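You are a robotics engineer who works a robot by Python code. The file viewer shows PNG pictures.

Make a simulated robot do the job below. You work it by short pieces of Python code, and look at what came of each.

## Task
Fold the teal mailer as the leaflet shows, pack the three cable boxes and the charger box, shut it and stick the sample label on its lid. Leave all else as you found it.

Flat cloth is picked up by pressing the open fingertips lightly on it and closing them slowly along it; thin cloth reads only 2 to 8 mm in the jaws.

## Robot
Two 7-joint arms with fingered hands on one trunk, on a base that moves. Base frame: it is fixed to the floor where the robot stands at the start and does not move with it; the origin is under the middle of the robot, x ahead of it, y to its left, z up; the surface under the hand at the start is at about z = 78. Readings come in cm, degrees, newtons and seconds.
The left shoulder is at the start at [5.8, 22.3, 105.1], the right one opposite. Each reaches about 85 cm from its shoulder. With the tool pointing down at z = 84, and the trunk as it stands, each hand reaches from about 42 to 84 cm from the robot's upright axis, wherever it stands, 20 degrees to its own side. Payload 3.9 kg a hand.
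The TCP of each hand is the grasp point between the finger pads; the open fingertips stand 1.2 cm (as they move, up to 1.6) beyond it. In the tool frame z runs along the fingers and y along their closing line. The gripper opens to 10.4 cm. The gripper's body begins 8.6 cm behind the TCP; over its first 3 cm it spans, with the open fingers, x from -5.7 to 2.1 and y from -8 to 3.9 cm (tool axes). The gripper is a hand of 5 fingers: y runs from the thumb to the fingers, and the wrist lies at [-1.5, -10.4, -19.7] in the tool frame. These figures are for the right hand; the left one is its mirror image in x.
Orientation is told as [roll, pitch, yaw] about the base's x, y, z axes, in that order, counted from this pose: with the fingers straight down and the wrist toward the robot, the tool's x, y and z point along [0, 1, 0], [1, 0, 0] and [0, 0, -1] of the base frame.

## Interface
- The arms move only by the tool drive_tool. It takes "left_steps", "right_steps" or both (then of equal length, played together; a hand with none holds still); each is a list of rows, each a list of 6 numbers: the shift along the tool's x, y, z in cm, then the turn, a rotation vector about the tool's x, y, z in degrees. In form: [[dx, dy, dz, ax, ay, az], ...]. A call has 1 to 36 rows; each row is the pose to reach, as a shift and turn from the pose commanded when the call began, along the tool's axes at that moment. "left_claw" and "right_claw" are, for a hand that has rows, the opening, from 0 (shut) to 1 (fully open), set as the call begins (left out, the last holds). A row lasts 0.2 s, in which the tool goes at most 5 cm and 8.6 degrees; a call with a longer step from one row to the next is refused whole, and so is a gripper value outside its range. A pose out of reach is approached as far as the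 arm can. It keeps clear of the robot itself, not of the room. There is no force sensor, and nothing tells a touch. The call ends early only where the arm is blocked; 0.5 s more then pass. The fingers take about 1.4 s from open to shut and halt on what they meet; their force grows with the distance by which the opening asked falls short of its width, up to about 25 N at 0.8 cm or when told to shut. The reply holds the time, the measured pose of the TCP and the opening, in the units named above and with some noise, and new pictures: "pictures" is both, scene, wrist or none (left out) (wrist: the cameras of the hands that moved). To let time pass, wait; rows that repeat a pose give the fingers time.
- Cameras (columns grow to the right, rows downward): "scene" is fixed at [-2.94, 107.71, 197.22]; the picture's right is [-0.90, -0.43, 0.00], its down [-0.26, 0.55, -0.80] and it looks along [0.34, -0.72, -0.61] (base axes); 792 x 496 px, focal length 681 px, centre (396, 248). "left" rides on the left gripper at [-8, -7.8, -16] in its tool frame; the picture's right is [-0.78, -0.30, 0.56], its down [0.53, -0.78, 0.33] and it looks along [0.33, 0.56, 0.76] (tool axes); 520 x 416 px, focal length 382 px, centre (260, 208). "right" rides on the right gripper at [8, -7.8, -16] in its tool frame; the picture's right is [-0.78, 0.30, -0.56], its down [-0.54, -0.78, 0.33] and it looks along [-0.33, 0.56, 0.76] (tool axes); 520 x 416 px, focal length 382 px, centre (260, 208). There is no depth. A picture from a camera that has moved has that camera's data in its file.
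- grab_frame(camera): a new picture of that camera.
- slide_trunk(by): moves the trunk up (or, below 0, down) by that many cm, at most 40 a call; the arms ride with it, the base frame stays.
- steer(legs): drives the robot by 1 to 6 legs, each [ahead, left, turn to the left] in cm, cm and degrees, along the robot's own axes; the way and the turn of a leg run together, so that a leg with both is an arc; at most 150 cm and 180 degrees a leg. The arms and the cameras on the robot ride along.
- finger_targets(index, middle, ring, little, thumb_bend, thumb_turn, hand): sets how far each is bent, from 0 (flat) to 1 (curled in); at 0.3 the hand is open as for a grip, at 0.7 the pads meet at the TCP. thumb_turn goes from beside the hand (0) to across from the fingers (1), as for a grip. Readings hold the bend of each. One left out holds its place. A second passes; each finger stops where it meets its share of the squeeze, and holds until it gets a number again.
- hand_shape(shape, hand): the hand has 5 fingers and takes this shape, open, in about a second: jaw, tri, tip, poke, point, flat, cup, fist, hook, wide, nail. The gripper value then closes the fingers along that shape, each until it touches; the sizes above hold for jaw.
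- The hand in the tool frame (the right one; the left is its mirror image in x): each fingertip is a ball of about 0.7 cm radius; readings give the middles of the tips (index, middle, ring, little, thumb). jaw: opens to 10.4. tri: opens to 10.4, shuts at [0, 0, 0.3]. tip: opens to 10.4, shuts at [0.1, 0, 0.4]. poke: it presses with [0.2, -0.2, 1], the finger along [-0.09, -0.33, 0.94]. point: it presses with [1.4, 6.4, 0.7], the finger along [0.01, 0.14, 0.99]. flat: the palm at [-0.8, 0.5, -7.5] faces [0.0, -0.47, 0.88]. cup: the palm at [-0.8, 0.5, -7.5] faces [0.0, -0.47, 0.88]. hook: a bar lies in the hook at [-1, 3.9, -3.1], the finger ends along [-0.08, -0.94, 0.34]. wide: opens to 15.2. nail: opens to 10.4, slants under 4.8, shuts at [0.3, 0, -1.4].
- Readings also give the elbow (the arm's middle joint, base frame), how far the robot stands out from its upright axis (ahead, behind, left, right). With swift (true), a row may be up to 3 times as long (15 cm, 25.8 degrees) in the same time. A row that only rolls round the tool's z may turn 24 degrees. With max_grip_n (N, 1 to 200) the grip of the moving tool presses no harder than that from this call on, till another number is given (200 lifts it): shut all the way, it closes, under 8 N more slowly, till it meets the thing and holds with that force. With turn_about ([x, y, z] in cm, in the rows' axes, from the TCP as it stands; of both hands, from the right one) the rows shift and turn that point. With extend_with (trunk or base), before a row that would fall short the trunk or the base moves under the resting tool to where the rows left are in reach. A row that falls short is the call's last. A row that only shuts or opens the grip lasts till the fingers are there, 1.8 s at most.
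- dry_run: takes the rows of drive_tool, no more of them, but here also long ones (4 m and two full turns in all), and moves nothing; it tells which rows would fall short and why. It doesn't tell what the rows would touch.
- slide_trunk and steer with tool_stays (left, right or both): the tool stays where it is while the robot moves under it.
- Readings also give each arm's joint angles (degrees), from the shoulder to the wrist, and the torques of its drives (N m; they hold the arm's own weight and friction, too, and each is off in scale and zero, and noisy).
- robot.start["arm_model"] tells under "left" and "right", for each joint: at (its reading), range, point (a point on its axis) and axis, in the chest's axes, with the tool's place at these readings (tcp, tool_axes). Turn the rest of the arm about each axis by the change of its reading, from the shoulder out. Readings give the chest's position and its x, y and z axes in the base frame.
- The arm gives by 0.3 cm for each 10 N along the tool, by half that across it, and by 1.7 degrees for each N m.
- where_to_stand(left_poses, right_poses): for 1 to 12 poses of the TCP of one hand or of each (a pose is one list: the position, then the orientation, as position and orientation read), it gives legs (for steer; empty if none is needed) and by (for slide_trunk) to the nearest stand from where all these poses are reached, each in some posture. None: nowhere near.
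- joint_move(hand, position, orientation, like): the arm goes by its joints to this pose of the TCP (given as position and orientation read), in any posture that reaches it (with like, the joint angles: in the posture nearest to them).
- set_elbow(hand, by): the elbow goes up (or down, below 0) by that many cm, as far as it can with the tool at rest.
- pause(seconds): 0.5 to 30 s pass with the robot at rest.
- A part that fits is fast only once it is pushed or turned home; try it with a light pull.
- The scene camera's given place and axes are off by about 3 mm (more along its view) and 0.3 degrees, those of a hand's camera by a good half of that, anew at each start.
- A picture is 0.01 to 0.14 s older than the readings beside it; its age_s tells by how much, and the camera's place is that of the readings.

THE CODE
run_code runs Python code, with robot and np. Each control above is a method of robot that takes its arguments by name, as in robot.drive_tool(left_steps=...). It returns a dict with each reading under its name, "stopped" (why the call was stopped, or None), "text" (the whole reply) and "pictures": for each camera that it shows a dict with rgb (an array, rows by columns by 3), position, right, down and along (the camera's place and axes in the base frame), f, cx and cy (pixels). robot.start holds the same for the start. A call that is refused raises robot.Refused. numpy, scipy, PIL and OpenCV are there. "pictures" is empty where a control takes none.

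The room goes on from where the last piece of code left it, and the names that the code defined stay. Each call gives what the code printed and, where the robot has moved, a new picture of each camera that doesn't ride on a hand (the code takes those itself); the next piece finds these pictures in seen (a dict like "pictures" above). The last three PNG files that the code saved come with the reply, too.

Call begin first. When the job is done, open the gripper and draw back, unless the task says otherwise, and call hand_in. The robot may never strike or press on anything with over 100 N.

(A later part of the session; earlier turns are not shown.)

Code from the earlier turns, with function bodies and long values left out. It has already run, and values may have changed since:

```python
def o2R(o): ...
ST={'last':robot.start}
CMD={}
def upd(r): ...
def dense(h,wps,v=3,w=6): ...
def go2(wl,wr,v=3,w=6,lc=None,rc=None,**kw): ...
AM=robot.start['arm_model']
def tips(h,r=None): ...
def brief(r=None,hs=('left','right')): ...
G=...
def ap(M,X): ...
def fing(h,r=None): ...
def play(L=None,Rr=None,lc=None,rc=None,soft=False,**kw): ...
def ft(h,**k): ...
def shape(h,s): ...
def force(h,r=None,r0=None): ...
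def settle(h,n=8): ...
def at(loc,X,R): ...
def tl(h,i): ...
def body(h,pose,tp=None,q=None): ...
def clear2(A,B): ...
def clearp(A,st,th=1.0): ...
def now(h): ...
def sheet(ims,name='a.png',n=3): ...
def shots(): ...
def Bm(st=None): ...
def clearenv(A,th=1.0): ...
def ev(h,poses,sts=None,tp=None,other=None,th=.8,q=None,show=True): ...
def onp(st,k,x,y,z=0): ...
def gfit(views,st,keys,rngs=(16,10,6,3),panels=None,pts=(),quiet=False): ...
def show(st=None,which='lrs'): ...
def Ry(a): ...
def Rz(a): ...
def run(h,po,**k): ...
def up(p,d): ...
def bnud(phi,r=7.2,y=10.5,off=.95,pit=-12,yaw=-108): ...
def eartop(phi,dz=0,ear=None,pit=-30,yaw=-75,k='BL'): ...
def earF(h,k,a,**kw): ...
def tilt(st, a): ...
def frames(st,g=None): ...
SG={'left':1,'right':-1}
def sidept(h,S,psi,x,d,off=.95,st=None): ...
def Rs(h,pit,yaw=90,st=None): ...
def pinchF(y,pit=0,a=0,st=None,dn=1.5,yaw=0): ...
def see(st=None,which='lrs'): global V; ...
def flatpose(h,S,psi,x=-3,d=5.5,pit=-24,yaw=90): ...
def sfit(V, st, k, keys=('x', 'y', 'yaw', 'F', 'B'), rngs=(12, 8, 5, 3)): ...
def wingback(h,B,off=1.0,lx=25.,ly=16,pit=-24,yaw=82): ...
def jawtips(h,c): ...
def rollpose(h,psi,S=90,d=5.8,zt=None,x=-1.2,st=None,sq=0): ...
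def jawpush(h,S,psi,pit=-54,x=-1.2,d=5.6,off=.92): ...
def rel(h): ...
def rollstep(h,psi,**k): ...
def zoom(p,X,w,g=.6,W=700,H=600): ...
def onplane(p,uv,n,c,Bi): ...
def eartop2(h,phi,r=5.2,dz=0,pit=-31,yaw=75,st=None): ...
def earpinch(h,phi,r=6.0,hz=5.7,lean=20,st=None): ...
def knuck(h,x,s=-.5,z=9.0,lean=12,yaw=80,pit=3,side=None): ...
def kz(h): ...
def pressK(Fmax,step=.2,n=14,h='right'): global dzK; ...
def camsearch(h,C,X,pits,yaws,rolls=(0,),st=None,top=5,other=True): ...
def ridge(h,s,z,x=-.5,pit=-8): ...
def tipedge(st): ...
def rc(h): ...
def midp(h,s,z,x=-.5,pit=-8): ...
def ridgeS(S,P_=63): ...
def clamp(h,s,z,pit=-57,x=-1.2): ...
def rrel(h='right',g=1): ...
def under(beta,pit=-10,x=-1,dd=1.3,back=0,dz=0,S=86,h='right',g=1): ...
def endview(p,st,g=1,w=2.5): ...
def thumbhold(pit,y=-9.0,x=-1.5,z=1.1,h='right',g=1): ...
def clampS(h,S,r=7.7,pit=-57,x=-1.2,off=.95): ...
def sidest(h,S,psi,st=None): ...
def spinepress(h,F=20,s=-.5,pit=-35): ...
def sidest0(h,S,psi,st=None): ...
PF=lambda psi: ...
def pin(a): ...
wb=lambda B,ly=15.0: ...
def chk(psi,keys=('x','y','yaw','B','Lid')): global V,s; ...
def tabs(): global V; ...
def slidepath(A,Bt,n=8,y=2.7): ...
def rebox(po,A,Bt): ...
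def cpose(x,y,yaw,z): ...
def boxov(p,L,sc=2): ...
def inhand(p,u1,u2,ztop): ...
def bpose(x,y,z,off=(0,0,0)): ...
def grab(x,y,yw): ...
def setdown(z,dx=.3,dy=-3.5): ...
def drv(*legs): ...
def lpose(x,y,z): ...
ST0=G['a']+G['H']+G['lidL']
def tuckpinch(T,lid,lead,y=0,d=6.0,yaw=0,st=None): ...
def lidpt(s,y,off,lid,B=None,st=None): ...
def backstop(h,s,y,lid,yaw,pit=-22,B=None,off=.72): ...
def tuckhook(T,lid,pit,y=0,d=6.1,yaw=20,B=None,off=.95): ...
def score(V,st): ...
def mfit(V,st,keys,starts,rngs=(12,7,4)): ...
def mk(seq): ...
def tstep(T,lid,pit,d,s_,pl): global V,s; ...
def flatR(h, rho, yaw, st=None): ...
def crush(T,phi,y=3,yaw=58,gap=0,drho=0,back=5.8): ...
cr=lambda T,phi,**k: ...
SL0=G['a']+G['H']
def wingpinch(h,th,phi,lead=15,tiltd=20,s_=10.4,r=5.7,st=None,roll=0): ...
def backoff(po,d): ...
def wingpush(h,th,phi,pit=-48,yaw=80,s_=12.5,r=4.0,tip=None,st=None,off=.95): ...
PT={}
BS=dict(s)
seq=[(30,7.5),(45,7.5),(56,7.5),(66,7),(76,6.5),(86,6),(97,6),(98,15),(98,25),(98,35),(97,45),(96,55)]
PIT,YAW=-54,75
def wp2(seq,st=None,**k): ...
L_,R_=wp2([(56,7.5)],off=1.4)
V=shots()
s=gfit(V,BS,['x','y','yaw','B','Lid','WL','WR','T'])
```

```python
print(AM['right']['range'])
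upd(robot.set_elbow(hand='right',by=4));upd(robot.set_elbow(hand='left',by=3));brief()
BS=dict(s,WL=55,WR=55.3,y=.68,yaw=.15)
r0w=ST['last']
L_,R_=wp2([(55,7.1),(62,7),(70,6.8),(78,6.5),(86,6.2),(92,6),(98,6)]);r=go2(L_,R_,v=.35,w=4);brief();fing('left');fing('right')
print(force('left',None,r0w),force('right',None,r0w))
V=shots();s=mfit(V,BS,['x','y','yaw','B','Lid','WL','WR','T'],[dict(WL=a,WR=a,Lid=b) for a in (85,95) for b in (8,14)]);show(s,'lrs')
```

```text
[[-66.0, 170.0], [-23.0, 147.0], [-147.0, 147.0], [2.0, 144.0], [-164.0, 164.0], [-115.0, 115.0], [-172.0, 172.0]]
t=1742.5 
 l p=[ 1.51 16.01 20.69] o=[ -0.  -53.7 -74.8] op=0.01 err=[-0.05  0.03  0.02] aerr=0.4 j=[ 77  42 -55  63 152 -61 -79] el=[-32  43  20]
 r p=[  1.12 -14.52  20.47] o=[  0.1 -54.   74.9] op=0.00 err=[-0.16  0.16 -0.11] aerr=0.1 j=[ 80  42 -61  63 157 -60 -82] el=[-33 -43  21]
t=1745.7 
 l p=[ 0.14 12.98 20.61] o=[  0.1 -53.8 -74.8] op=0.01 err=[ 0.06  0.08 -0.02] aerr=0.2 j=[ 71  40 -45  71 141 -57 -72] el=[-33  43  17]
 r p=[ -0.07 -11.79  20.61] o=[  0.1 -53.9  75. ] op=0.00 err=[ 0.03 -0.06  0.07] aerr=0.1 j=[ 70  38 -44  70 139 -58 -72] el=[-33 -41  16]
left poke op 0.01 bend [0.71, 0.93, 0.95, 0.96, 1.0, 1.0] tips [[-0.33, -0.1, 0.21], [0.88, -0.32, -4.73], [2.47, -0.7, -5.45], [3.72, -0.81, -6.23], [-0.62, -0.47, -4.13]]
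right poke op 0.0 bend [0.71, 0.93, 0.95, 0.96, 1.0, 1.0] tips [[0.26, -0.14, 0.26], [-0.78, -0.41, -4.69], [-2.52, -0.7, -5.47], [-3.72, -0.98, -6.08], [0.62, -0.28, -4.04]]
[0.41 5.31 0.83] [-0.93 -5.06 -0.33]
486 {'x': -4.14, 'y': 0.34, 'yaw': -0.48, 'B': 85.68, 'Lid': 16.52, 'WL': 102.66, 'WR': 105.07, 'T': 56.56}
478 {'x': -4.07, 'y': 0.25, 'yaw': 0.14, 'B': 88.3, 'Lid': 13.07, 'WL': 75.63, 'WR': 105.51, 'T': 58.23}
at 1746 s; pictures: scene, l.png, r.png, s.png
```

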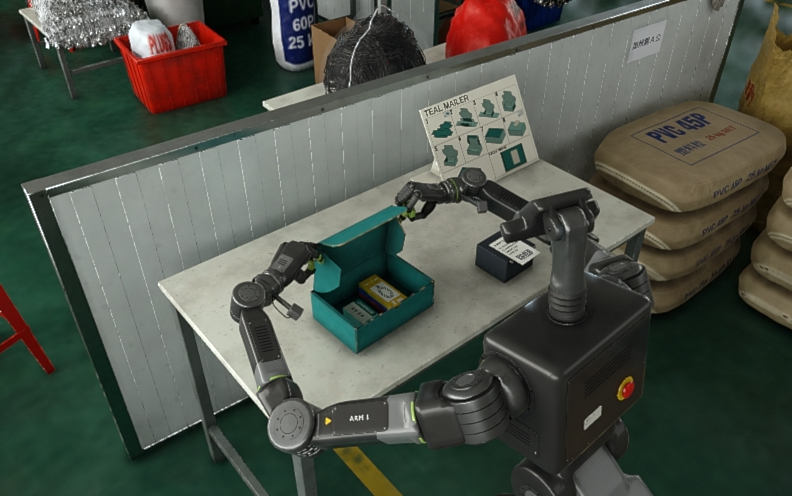

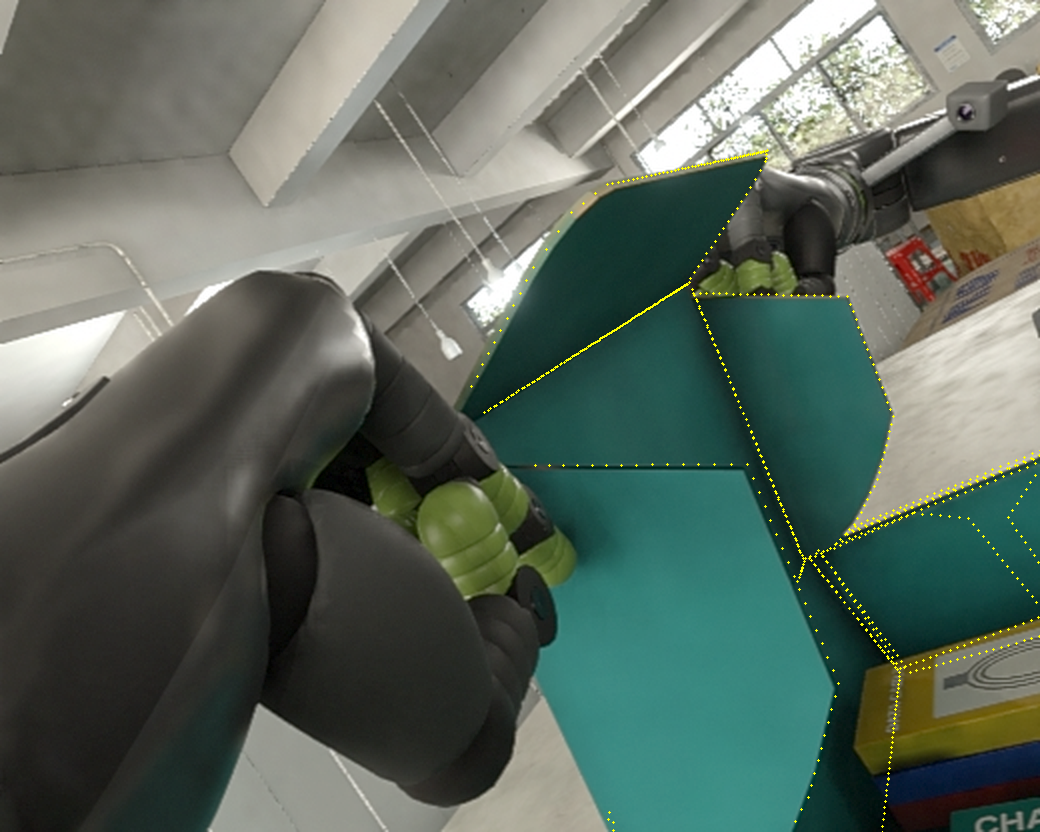

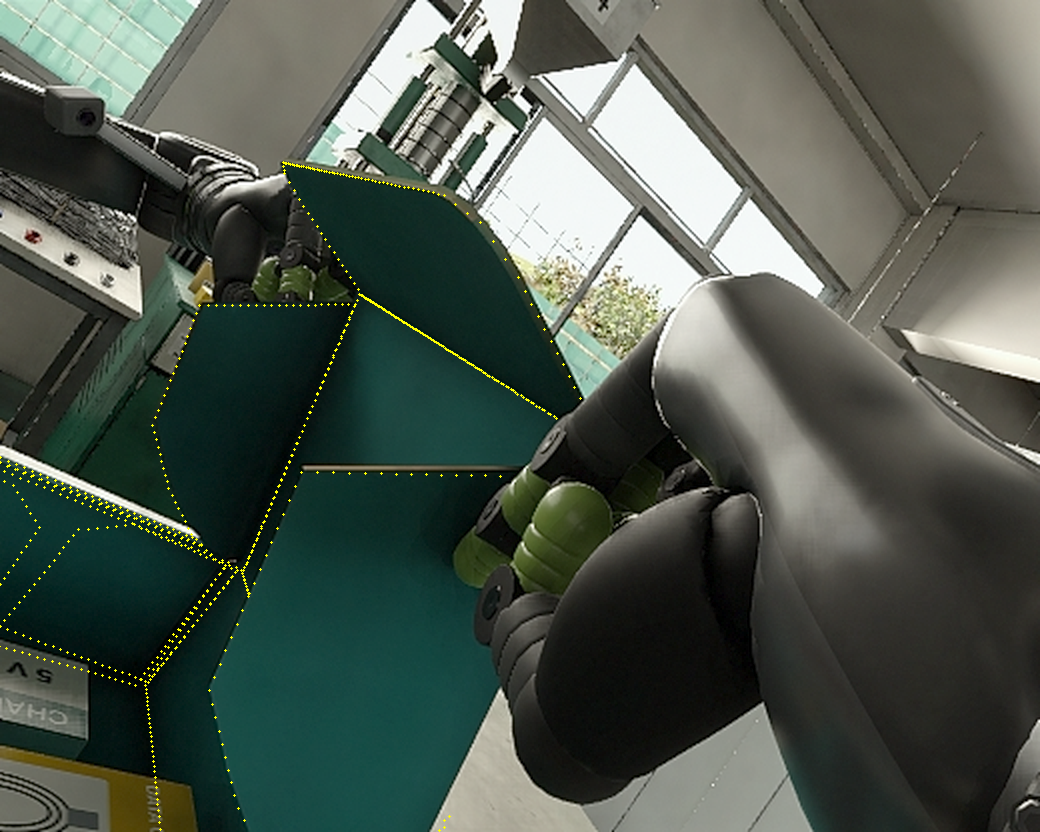

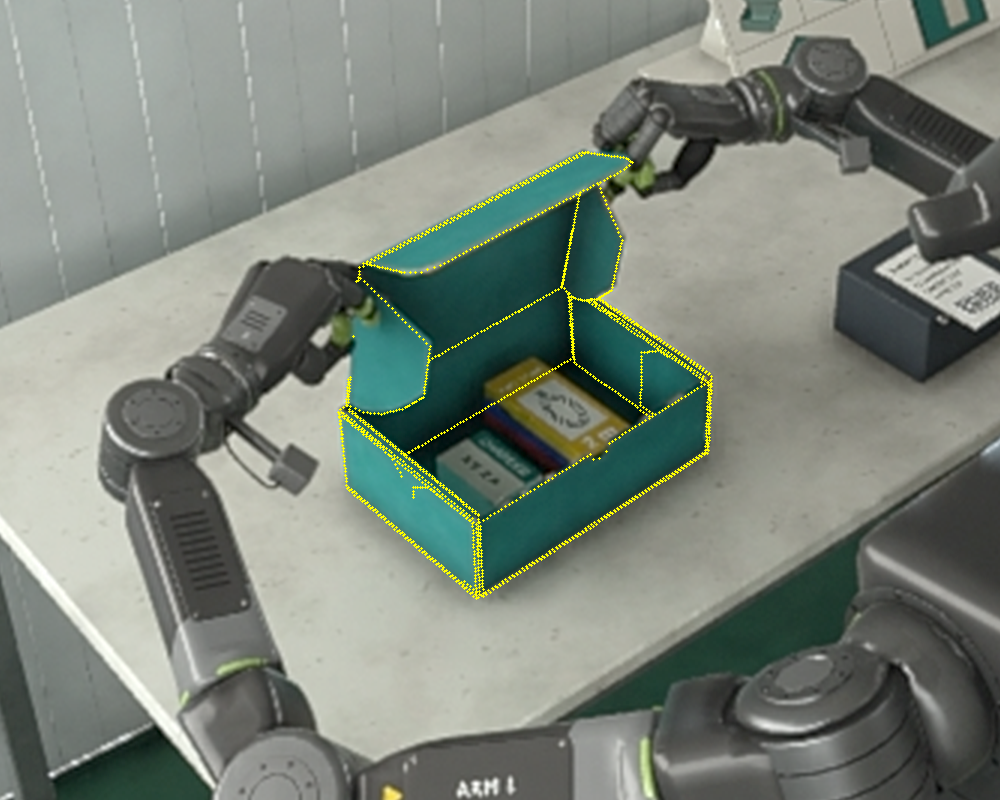

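```python
BS=dict(s)
def inpanel(st,k,X): return ap(np.linalg.inv(frames(st)[k]),X)
for h,k in (('left','WL'),('right','WR')):
    l=inpanel(BS,k,tips(h)[0]);print(h,l[0]-SL0,abs(l[1])-G['lidb'],l[2]); print(clearp(now(h),BS,1.0))
A_L=inpanel(BS,'Lid',CMD['left'][0]+CMD['left'][1]@tl('left',0));A_R=inpanel(BS,'Lid',CMD['right'][0]+CMD['right'][1]@tl('right',0))
TLw,TRw=tl('left',0),tl('right',0)
def arc(phis,B=None,st=None,pit=None):
    L=[];Rr=[];S=[]
    for ph in phis:
        t=dict(st or BS);t['B']=B or t['B'];t['Lid']=ph-(t['B']-90);M=frames(t)['Lid']
        L.append(at(TLw,ap(M,A_L),CMD['left'][1]));Rr.append(at(TRw,ap(M,A_R),CMD['right'][1]));S.append(t)
    return L,Rr,S
L_,R_,S_a=arc([16,20,25,30,35],B=86.5)
print([np.round(p[0],1) for p in L_],[np.round(p[0],1) for p in R_])
r=go2(L_,R_,v=.6,w=4);brief();print(force('left',None,r0w),force('right',None,r0w),clearenv(now('right'),6))
V=shots();s=mfit(V,S_a[-1],['x','y','yaw','B','Lid','WL','WR','T'],[dict(Lid=S_a[-1]['Lid']+b) for b in (-6,0,4)]);show(s,'lrs')
```

```text
left 12.934514659562804 2.3783680641052545 -1.281214741919376
WL/indextip:0.6-
right 12.860556520877182 2.4201488885088676 -0.8111957405301737
WR/index:0.9- WR/indextip:0.1-
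[array([-0.8, 12.9, 20.3]), array([-1.6, 12.9, 19.8]), array([-2.6, 12.9, 19.2]), array([-3.5, 12.9, 18.4]), array([-4.3, 12.9, 17.6])] [array([ -1. , -11.7,  20.2]), array([ -1.8, -11.7,  19.7]), array([ -2.7, -11.7,  19.1]), array([ -3.6, -11.7,  18.4]), array([ -4.4, -11.7,  17.6])]
t=1749.8 
 l p=[-4.36 13.09 17.7 ] o=[ -0.1 -53.9 -74.9] op=0.01 err=[-0.05  0.15  0.08] aerr=0.2 j=[ 61  46 -42  83 142 -52 -73] el=[-37  45  15]
 r p=[ -4.53 -11.67  17.68] o=[ -0.1 -54.   75. ] op=0.00 err=[-0.09  0.03  0.1 ] aerr=0.2 j=[ 61  43 -41  82 139 -53 -72] el=[-37 -43  14]
[ 1.05 -1.91  1.1 ] [0.92 0.32 1.61] printer/forearm:3.5
347 {'x': -4.29, 'y': 0.46, 'yaw': 0.56, 'B': 89.06, 'Lid': 30.47, 'WL': 110.2, 'WR': 91.43, 'T': 56.99}
323 {'x': -4.24, 'y': 0.38, 'yaw': 0.54, 'B': 86.79, 'Lid': 36.77, 'WL': 89.47, 'WR': 98.22, 'T': 56.58}
at 1750 s; pictures: scene, l.png, r.png, s.png
```

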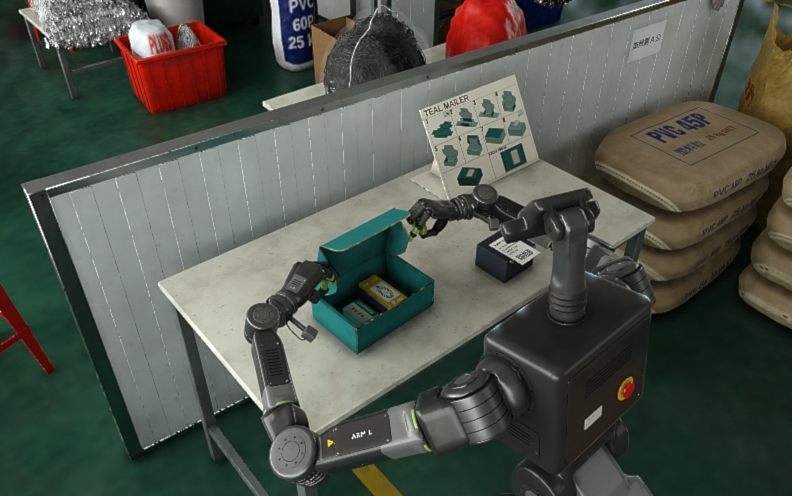

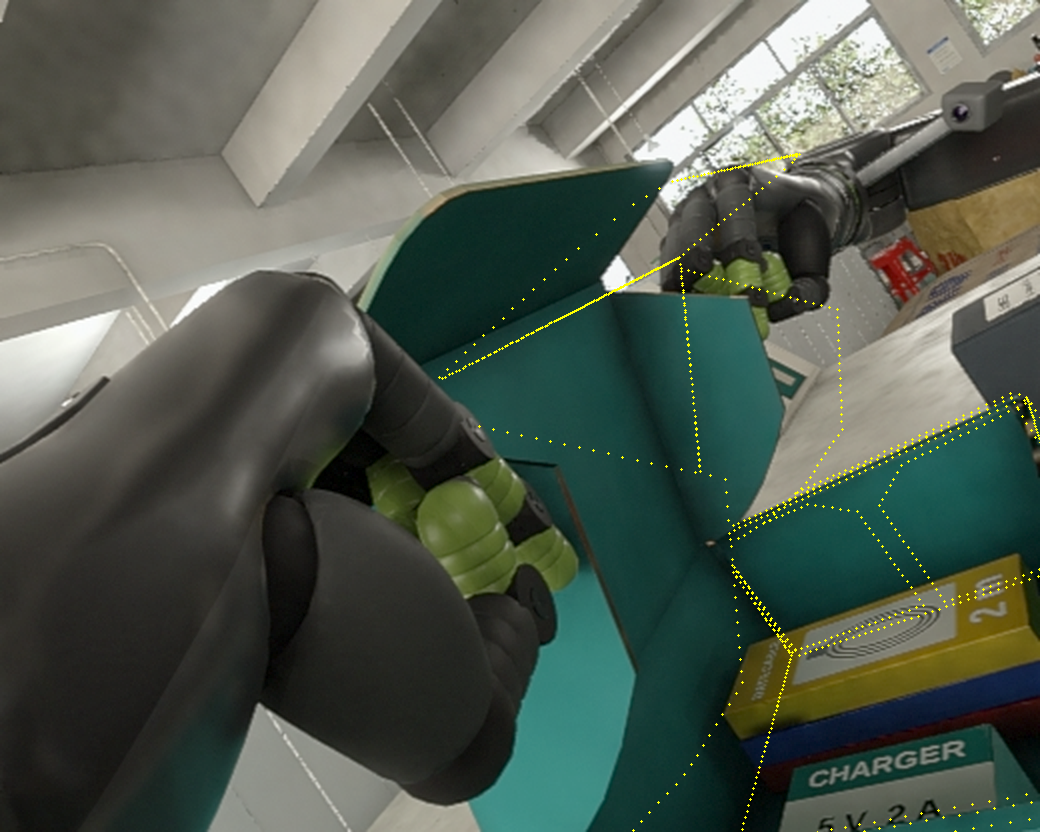

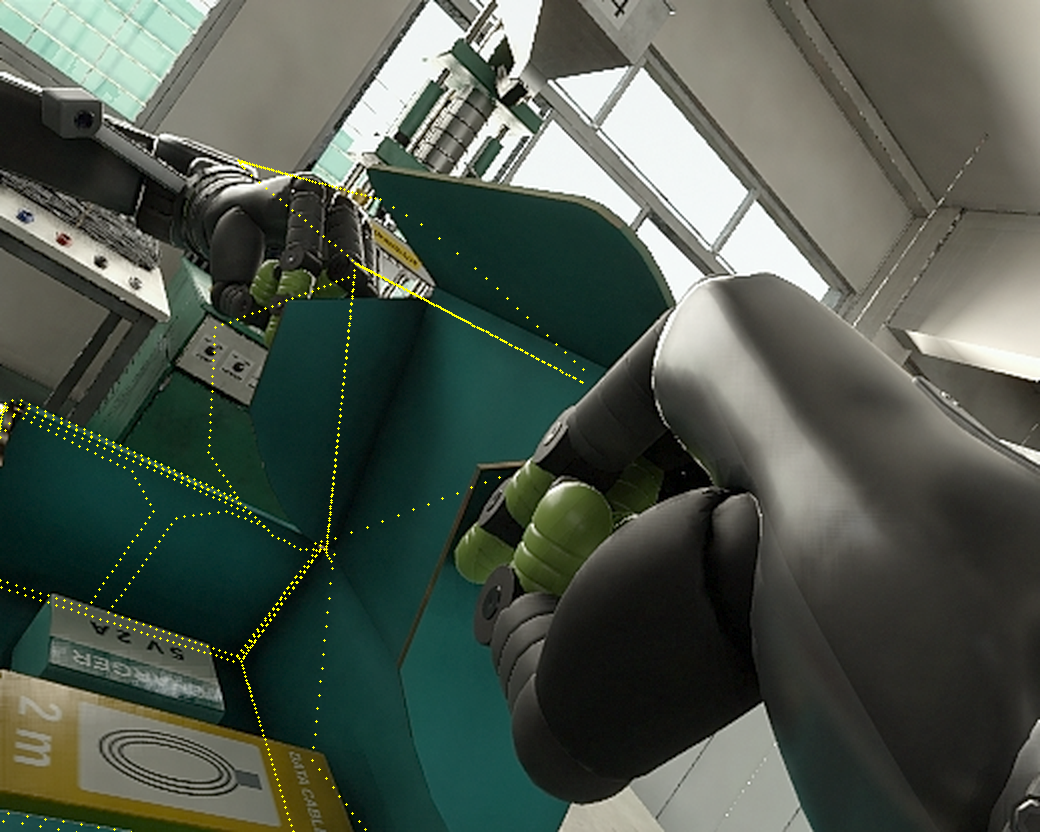

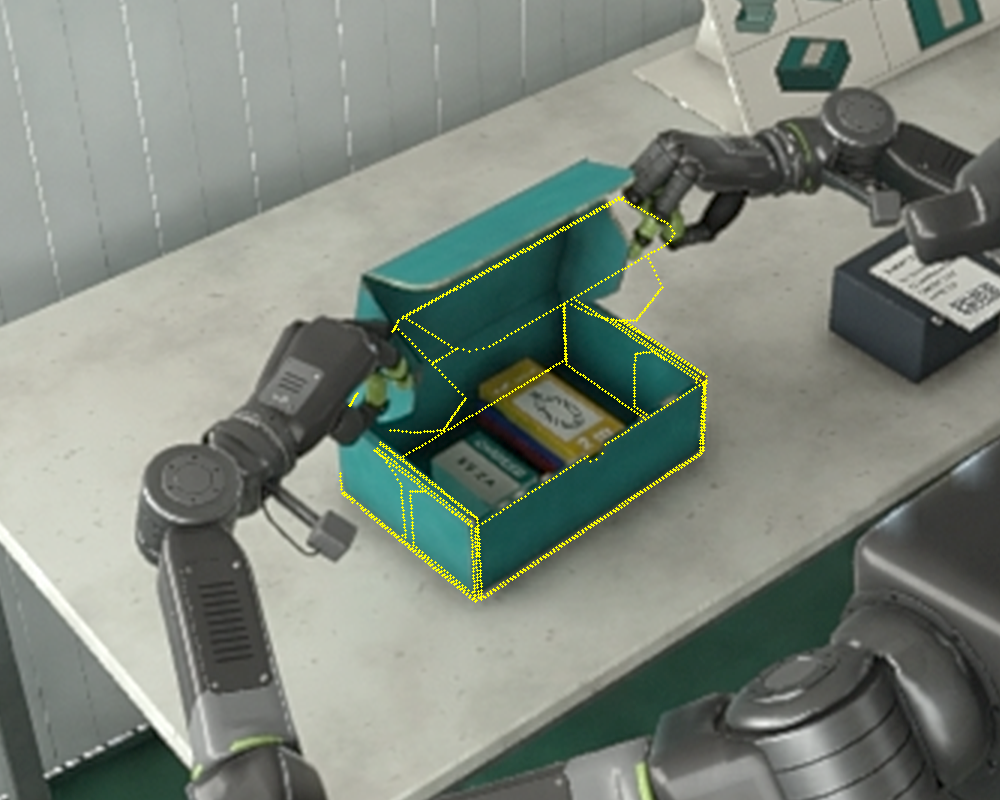

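```python
s=mfit(V,dict(BS,x=-4.2,y=.4),['x','y','yaw','B','Lid','WL','WR','T'],[dict(Lid=b,B=bb,WL=w,WR=w) for b in (18,22,26) for bb in (84,87) for w in (92,99)]);show(s,'lr')
for h,k in (('left','WL'),('right','WR')):
    l=inpanel(s,k,tips(h)[0]);print(h,l[0]-SL0,abs(l[1])-G['lidb'],l[2])
fing('left');fing('right')
sheet([zoom(V[0],ap(Bm(s),[7,-12,8.7]),9,.5),zoom(V[1],ap(Bm(s),[7,12,8.7]),9,.5),zoom(V[2],ap(Bm(s),[7,12,8.7]),16,.6),zoom(V[2],ap(Bm(s),[7,-12,8.7]),16,.6)],'a.png',2)
```

```text
501 {'x': -4.2, 'y': 0.36, 'yaw': 0.24, 'B': 86.27, 'Lid': 19.03, 'WL': 91.95, 'WR': 99.17, 'T': 57.96}
500 {'x': -4.2, 'y': 0.35, 'yaw': 0.25, 'B': 86.26, 'Lid': 19.06, 'WL': 91.41, 'WR': 99.24, 'T': 57.96}
left 11.246666776413978 6.76571426362432 -1.2109590447211485
right 11.418156689633008 6.717524557367293 -1.0381726346967035
left poke op 0.01 bend [0.73, 0.93, 0.95, 0.96, 1.0, 1.0] tips [[-0.33, -0.32, 0.12], [0.88, -0.32, -4.73], [2.47, -0.7, -5.45], [3.72, -0.81, -6.23], [-0.6, -0.29, -4.15]]
right poke op 0.0 bend [0.71, 0.93, 0.95, 0.96, 1.0, 1.0] tips [[0.19, 0.05, 0.31], [-0.78, -0.41, -4.69], [-2.52, -0.7, -5.47], [-3.72, -0.98, -6.08], [0.62, -0.28, -4.04]]
at 1750 s; pictures: l.png, r.png, a.png
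```

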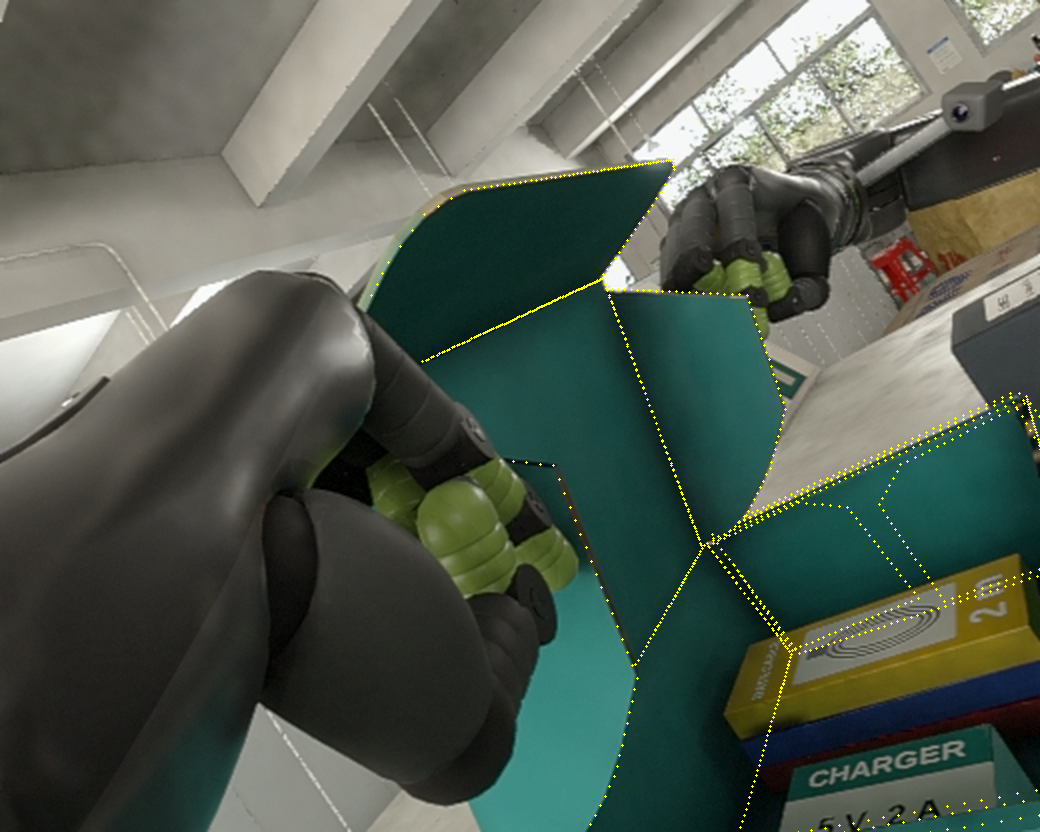

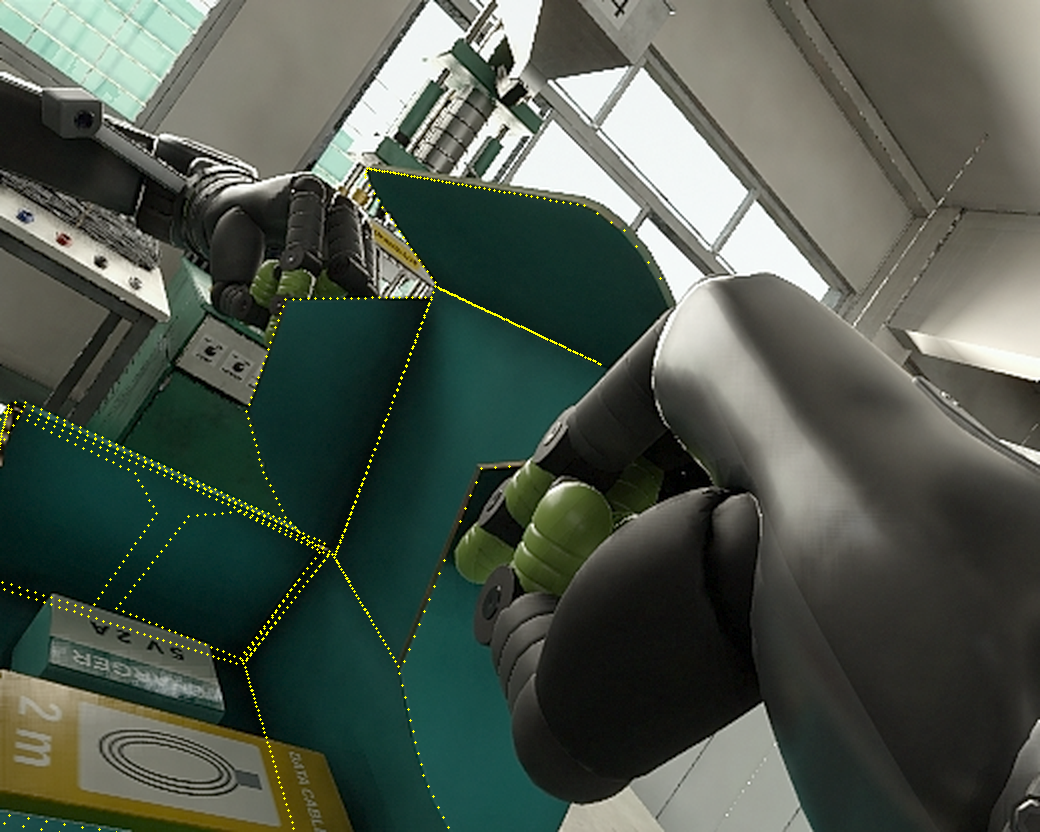

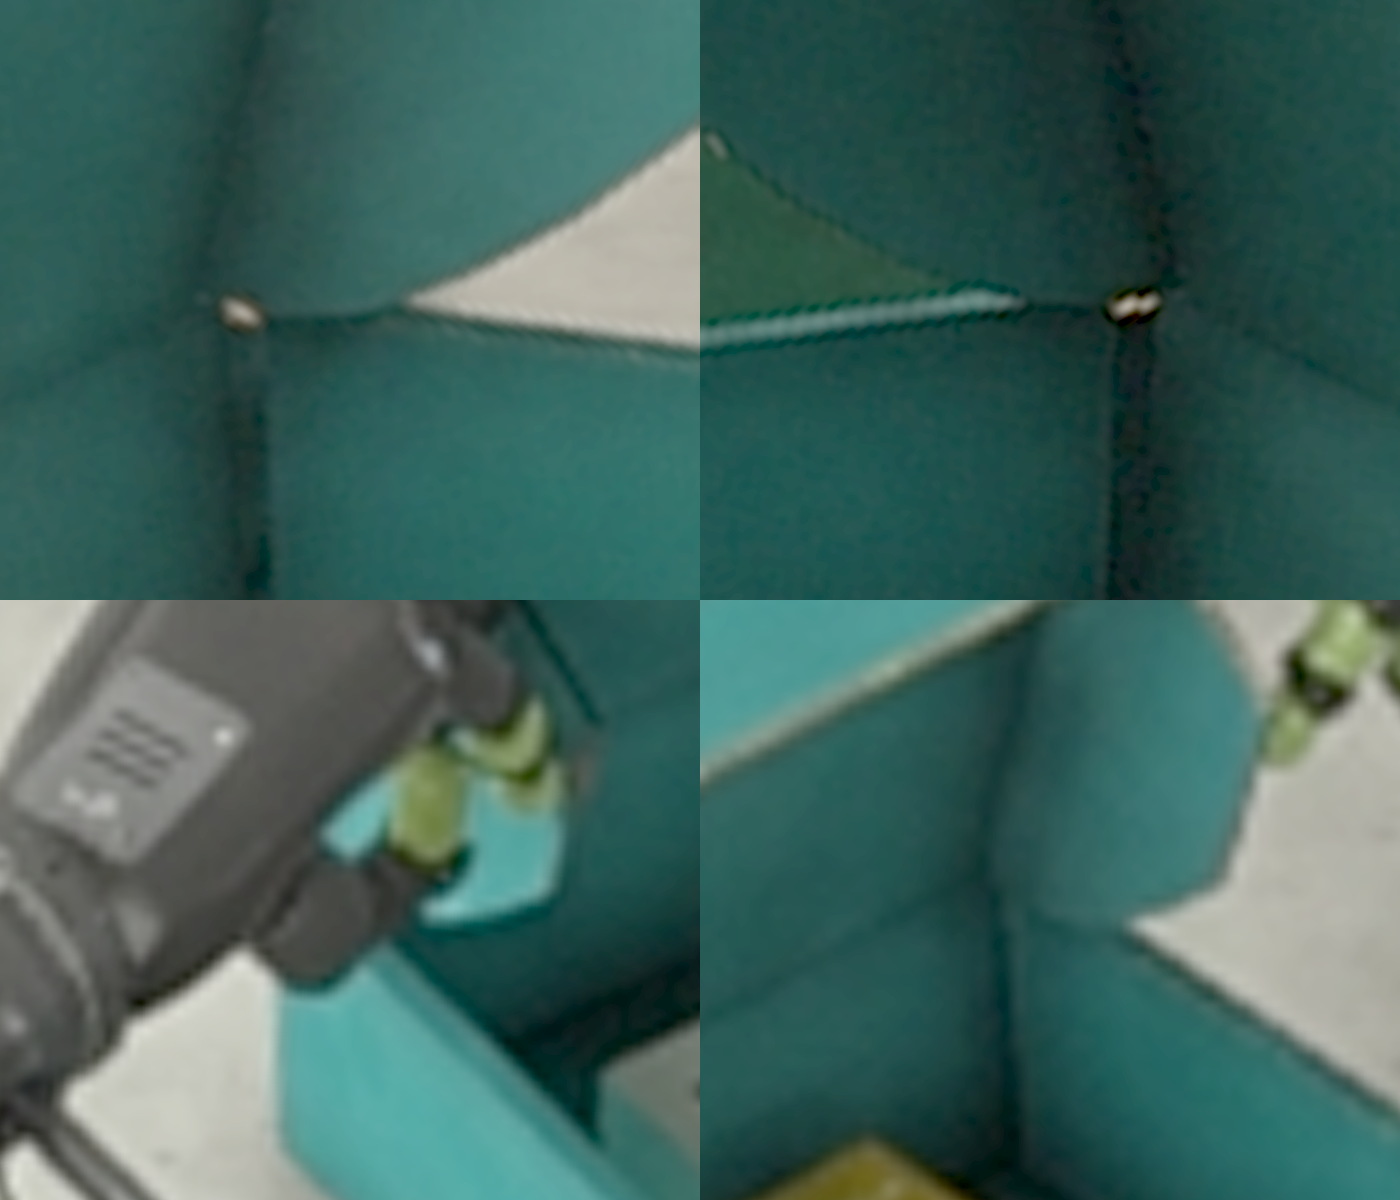

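```python
BS=dict(s)
L_,R_=wp2([(94,14),(88,12),(80,10),(72,9),(64,8),(55,8)],s_=11.4,r=6.2)
go2(L_,R_,v=.8,w=4)
go2([up(CMD['left'],[1,6,2])],[up(CMD['right'],[1,-6,2])],v=1.5,w=4);brief()
V=shots();s=mfit(V,BS,['x','y','yaw','B','Lid','WL','WR','T'],[dict(Lid=b,WL=w,WR=w2) for b in (12,18) for w,w2 in ((62,62),(62,88),(88,88))]);show(s,'lr')
```

```text
t=1754.5 
 l p=[-0.12 22.33 21.27] o=[ -0.  -53.9 -74.9] op=0.01 err=[-0.2  -0.12 -0.04] aerr=0.2 j=[ 71  44 -37  61 141 -72 -74] el=[-34  44  18]
 r p=[ -0.18 -22.09  21.12] o=[  0.  -54.   75.4] op=0.00 err=[-0.16 -0.05  0.  ] aerr=0.2 j=[ 73  42 -41  58 144 -74 -76] el=[-34 -43  18]
558 {'x': -4.23, 'y': 0.37, 'yaw': 0.4, 'B': 85.02, 'Lid': 14.49, 'WL': 72.75, 'WR': 75.44, 'T': 57.17}
558 {'x': -4.23, 'y': 0.37, 'yaw': 0.4, 'B': 85.11, 'Lid': 14.38, 'WL': 72.5, 'WR': 75.27, 'T': 57.2}
at 1754 s; pictures: scene, l.png, r.png
```

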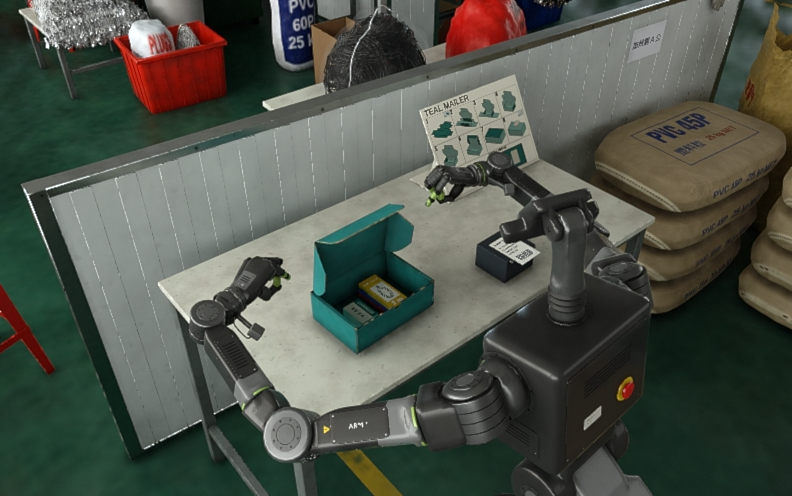

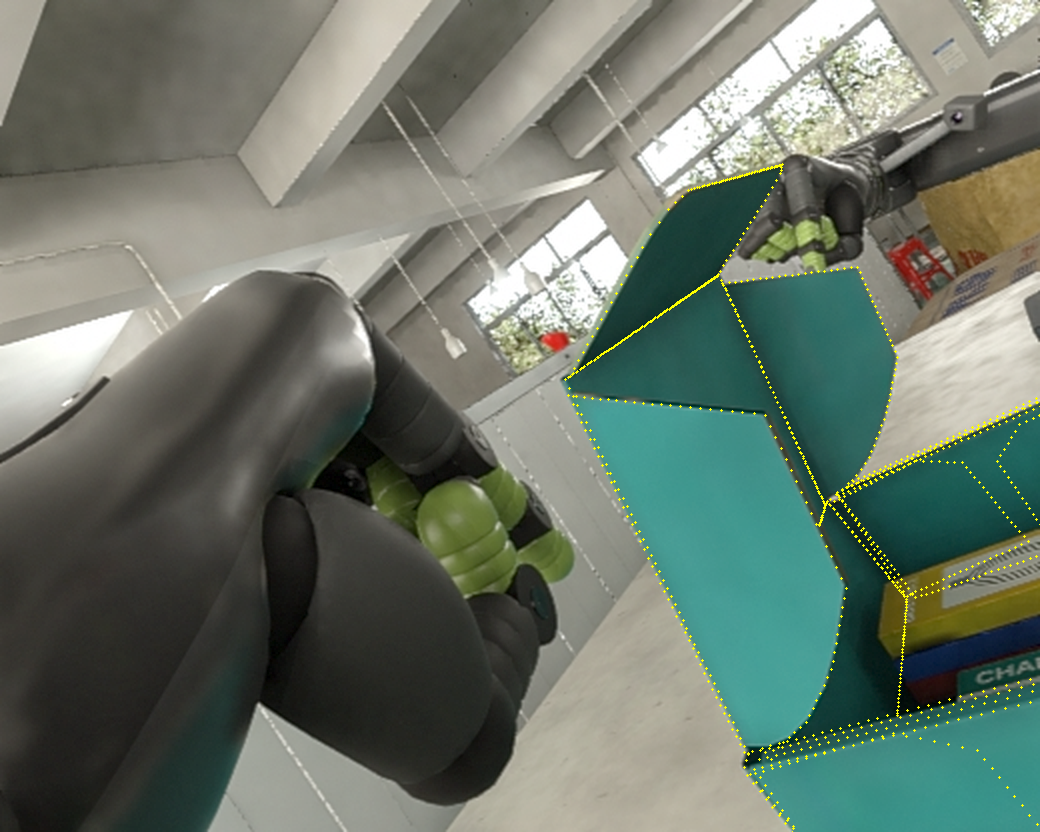

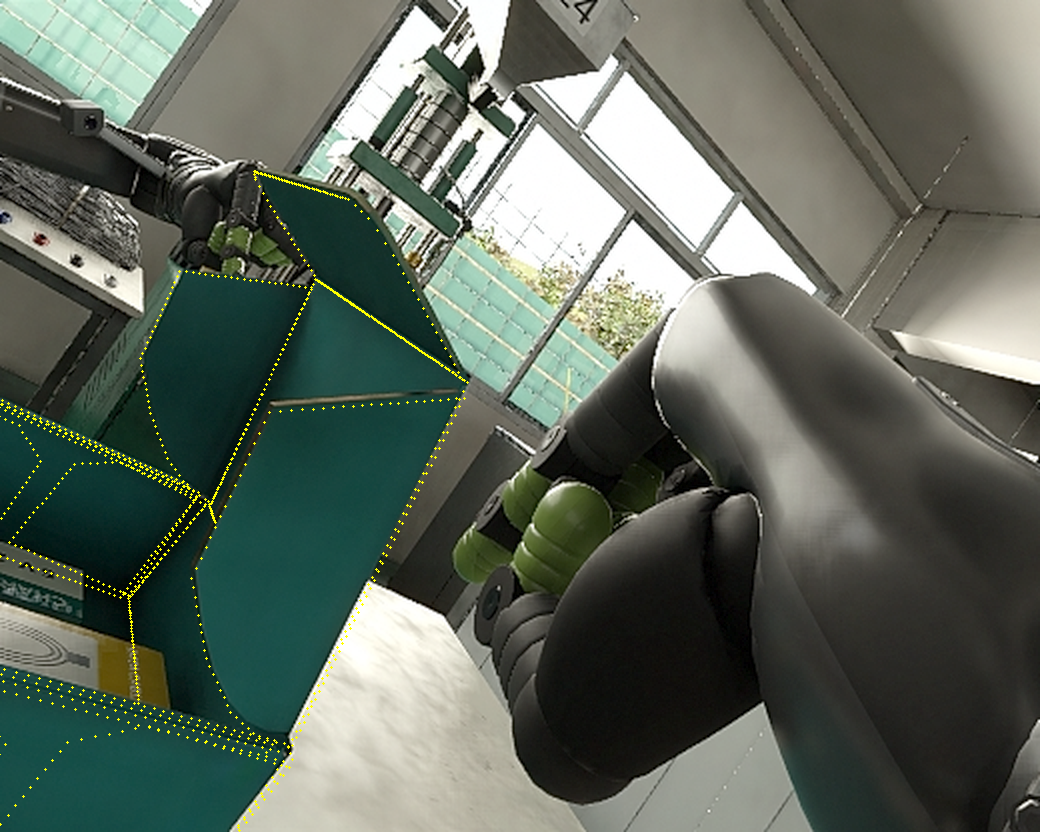

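```python
BS=dict(s)
go2([(np.array([-2,26.,25]),Rs('left',-45,82))],[(np.array([-2,-25.5,25]),Rs('right',-45,82))],v=1.5,w=4)
for h in ('left','right'): shape(h,'jaw')
play([CMD['left']],[CMD['right']],.86,.86)
for h in ('left','right'): ft(h,middle=.2,ring=.15,little=.15)
settle('left');settle('right');fing('left');fing('right');brief()
def Cpose(h,phi,th=96,d=2.5,pit=-45,yaw=84,k=.7,lift=0,st=None,T=None):
    g=SG[h];st=dict(st or BS,WL=th,WR=th);st['Lid']=phi-(st['B']-90)
    if T: st['T']=T
    R=Rz(st['yaw'])@Ry(-k*(phi-30))@o2R([0,pit,-g*yaw])
    X=onp(st,'T',ST0+d,0,-.9-lift);p=X-R@tl(h,0);ey=Rz(st['yaw'])[:,1]
    kk='WL' if h=='left' else 'WR';M=frames(st)[kk];nrm=M[:3,2]
    z=inpanel(st,kk,p+R@tl(h,4))[2];p=p+ey*(-.9-z)/(nrm@ey)
    return (p,R),st
for h in ('left','right'):
    PP=[Cpose(h,10,75,lift=1),Cpose(h,10,96,lift=1)]+[Cpose(h,ph) for ph in (10,20,30,40,50,55)]
    kk='WL' if h=='left' else 'WR'
    for (p,R),t in PP:
        l=inpanel(t,kk,p+R@tl(h,4));print(np.round(p,1),'thumb s,r %.1f %.1f'%(l[0]-SL0,abs(l[1])-G['lidb']))
    ev(h,[p[0] for p in PP],[p[1] for p in PP],th=1.2)
print([clear2(body('left',Cpose('left',ph)[0]),body('right',Cpose('right',ph)[0])) for ph in (10,30,50)])
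```

```text
left fingers op 8.95 bend [0.35, 0.2, 0.15, 0.15, 0.33, 0.98] tips [[-0.62, 5.29, 0.4], [1.13, 7.64, 0.03], [3.01, 8.03, -0.88], [4.84, 6.64, -2.7], [0.0, -5.33, 0.35]]
right fingers op 8.98 bend [0.36, 0.2, 0.15, 0.15, 0.33, 0.98] tips [[0.66, 5.16, 0.42], [-1.14, 7.63, -0.07], [-2.98, 8.03, -0.82], [-4.76, 6.75, -2.57], [0.05, -5.28, 0.27]]
t=1764.2 
 l p=[-2.03 26.   24.98] o=[  0.4 -44.9 -81.7] op=8.95 err=[-0.03 -0.   -0.02] aerr=0.4 j=[ 82  44 -40  53 136 -87 -69] el=[-32  45  22]
 r p=[ -2.28 -25.38  24.93] o=[  0.1 -44.8  82.4] op=8.98 err=[-0.28  0.12 -0.07] aerr=0.2 j=[ 85  42 -44  49 138 -89 -71] el=[-33 -43  23]
[-0.1 10.7 23.9] thumb s,r 12.7 4.7
[-0.1  9.1 23.9] thumb s,r 12.7 4.2
[-0.5  9.  23. ] thumb s,r 11.9 4.7
[-3.2  9.  21.8] thumb s,r 12.1 5.1
[-5.6  8.9 20.2] thumb s,r 12.3 5.4
[-7.6  8.9 18.1] thumb s,r 12.5 5.8
[-9.3  8.8 15.7] thumb s,r 12.7 6.1
[-10.    8.8  14.4] thumb s,r 12.8 6.2
  0 [ 80  26 -34  54 120 -80 -50] e=0.0 | WL/thumbtip:0.2-  
  1 [ 78  22 -27  55 113 -82 -47] e=0.0 | WL/thumbtip:0.2-  
  2 [ 76  21 -24  57 110 -83 -47] e=0.0 | T/indextip:0.2- WL/thumbtip:0.2-  
  3 [ 68  23 -21  71 109 -79 -48] e=0.0 | T/indextip:0.2- WL/thumbtip:0.1-  
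  4 [ 61  26 -19  81 108 -76 -52] e=0.0 | T/indextip:0.2- WL/thumbtip:0.1-  
  5 [ 54  27 -17  89 107 -73 -57] e=0.0 | T/indextip:0.2- WL/thumbtip:0.2-  
  6 [ 48  28 -15  95 107 -71 -65] e=0.0 | T/indextip:0.2- WL/thumbtip:0.1-  
  7 [ 45  28 -14  97 107 -70 -69] e=0.0 | T/indextip:0.2- WL/thumbtip:0.2-  
[ 0.1 -9.9 24. ] thumb s,r 12.9 4.6
[ 0.1 -8.3 24. ] thumb s,r 12.9 4.1
[-0.3 -8.2 23.1] thumb s,r 12.1 4.7
[-3.  -8.2 21.9] thumb s,r 12.2 5.0
[-5.4 -8.2 20.3] thumb s,r 12.4 5.3
[-7.5 -8.2 18.3] thumb s,r 12.6 5.7
[-9.2 -8.2 15.9] thumb s,r 12.9 6.0
[-9.9 -8.2 14.6] thumb s,r 13.0 6.1
  0 [ 82  23 -35  49 121 -83 -53] e=0.0 | WR/thumbtip:0.2-  
  1 [ 80  20 -28  50 113 -84 -50] e=0.0 | WR/thumbtip:0.2-  
  2 [ 78  19 -24  52 110 -85 -50] e=0.0 | T/indextip:0.2- WR/thumbtip:0.1-  
  3 [ 70  22 -21  66 109 -82 -50] e=0.0 | T/indextip:0.2- WR/thumbtip:0.1-  
  4 [ 63  24 -19  77 109 -79 -54] e=0.0 | T/indextip:0.2- WR/thumbtip:0.2-  
  5 [ 56  26 -18  86 109 -76 -59] e=0.0 | T/indextip:0.2- WR/thumbtip:0.1- printer/forearm:1.0 
  6 [ 50  27 -16  92 108 -73 -67] e=0.0 | T/indextip:0.2- WR/thumbtip:0.2- printer/forearm:0.5 
  7 [ 46  27 -15  94 108 -73 -71] e=0.0 | T/indextip:0.2- WR/thumbtip:0.1- printer/forearm:-0.1 
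[(5.4, 'middletip', 'middletip'), (5.3, 'middletip', 'middletip'), (5.1, 'middletip', 'middletip')]
at 1764 s; pictures: scene
```

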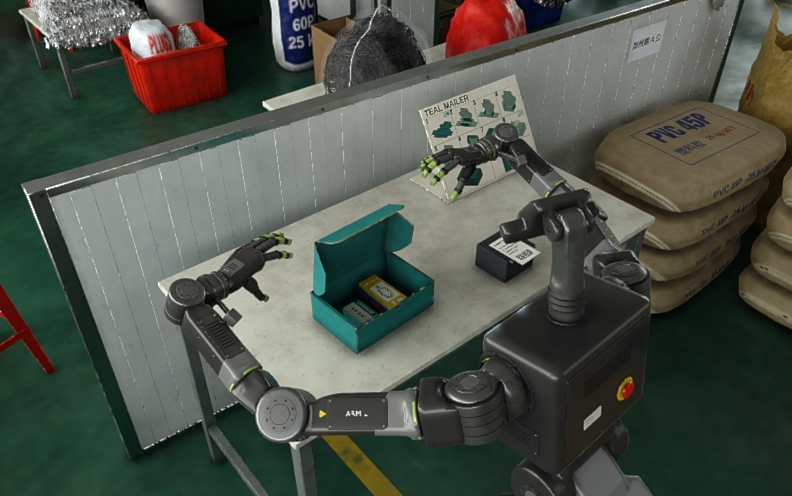

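```python
PH0=BS['B']+BS['Lid']-90;print(PH0)
def C2(seq,**k):
    kw=dict(d=1.9,k=.95);kw.update(k)
    return [Cpose('left',ph,th,lift=lf,**kw)[0] for ph,th,lf in seq],[Cpose('right',ph,th,lift=lf,**kw)[0] for ph,th,lf in seq]
for ph in (10,30,50):
    (p,R),t=Cpose('right',ph,d=1.9,k=.95);l=inpanel(t,'WR',p+R@tl('right',4));print(ph,'thumb s,r %.1f %.1f'%(l[0]-SL0,abs(l[1])-G['lidb']))
L_,R_=C2([(PH0,72,.9)])
aL=[up(L_[0],[0,12,1.5]),up(L_[0],[0,1.2,0])];aR=[up(R_[0],[0,-12,1.5]),up(R_[0],[0,-1.2,0])]
ev('left',dense('left',aL,3,12),BS,th=.6);ev('right',dense('right',aR,3,12),BS,th=.6)
```

```text
9.509999999999991
10 thumb s,r 12.0 4.7
30 thumb s,r 12.1 4.8
50 thumb s,r 12.2 4.9
  0 [ 84  35 -29  43 123 -95 -59] e=0.0 |   
  1 [  89   27  -24   29  113 -102  -55] e=0.0 |   
  2 [ 85  25 -19  37 109 -99 -51] e=0.0 |   
  3 [ 82  23 -17  42 108 -96 -48] e=0.0 |   
  4 [ 80  21 -17  46 106 -93 -46] e=0.0 |   
  5 [ 79  19 -18  49 106 -90 -45] e=0.0 |   
  0 [ 88  31 -31  35 122 -99 -63] e=0.0 |   
  1 [  99   21  -24    7  106 -107  -66] e=0.1 |   
  2 [  90   21  -17   25  104 -103  -57] e=0.0 |   
  3 [  86   20  -15   33  103 -100  -53] e=0.0 |   
  4 [ 84  18 -15  38 103 -97 -50] e=0.0 |   
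  5 [ 82  16 -16  42 103 -94 -48] e=0.0 |
at 1764 s; pictures: none, as the robot has not moved
```

```python
aL=[up(L_[0],[-1.5,9,1.5]),up(L_[0],[0,1.2,0])];aR=[up(R_[0],[-1.5,-9,1.5]),up(R_[0],[0,-1.2,0])]
r0w=go2(aL,aR,v=1.5,w=4)
L_,R_=C2([(PH0,72,.9),(PH0,85,.7),(PH0,96,.6)]);go2(L_,R_,v=.4,w=4);brief();fing('left');fing('right')
V=shots();s=mfit(V,BS,['x','y','yaw','B','Lid','WL','WR','T'],[dict(Lid=b,WL=w,WR=w) for b in (14,18) for w in (90,98)]);show(s,'lrs')
```

```text
t=1769.5 
 l p=[-0.01  9.1  23.46] o=[-25.6 -39.8 -66. ] op=9.07 err=[-0.12  0.02  0.05] aerr=0.2 j=[ 85  29 -50  53 134 -75 -49] el=[-27  37  22]
 r p=[ 0.23 -8.19 23.38] o=[ 25.5 -39.8  66.8] op=9.09 err=[-0.09  0.08 -0.12] aerr=0.3 j=[ 87  26 -52  48 135 -77 -52] el=[-28 -35  23]
left fingers op 9.07 bend [0.35, 0.2, 0.15, 0.15, 0.33, 0.98] tips [[-0.62, 5.29, 0.4], [1.13, 7.64, 0.03], [3.01, 8.03, -0.88], [4.84, 6.64, -2.7], [0.09, -5.36, 0.31]]
right fingers op 9.09 bend [0.36, 0.2, 0.15, 0.15, 0.33, 0.98] tips [[0.66, 5.16, 0.42], [-1.14, 7.63, -0.07], [-2.98, 8.03, -0.82], [-4.76, 6.75, -2.57], [-0.08, -5.28, 0.35]]
547 {'x': -4.53, 'y': 0.44, 'yaw': 0.35, 'B': 84.94, 'Lid': 14.26, 'WL': 95.57, 'WR': 93.56, 'T': 58.02}
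542 {'x': -4.53, 'y': 0.45, 'yaw': 0.33, 'B': 85.06, 'Lid': 14.09, 'WL': 95.62, 'WR': 95.1, 'T': 58.07}
at 1770 s; pictures: scene, l.png, r.png, s.png
```

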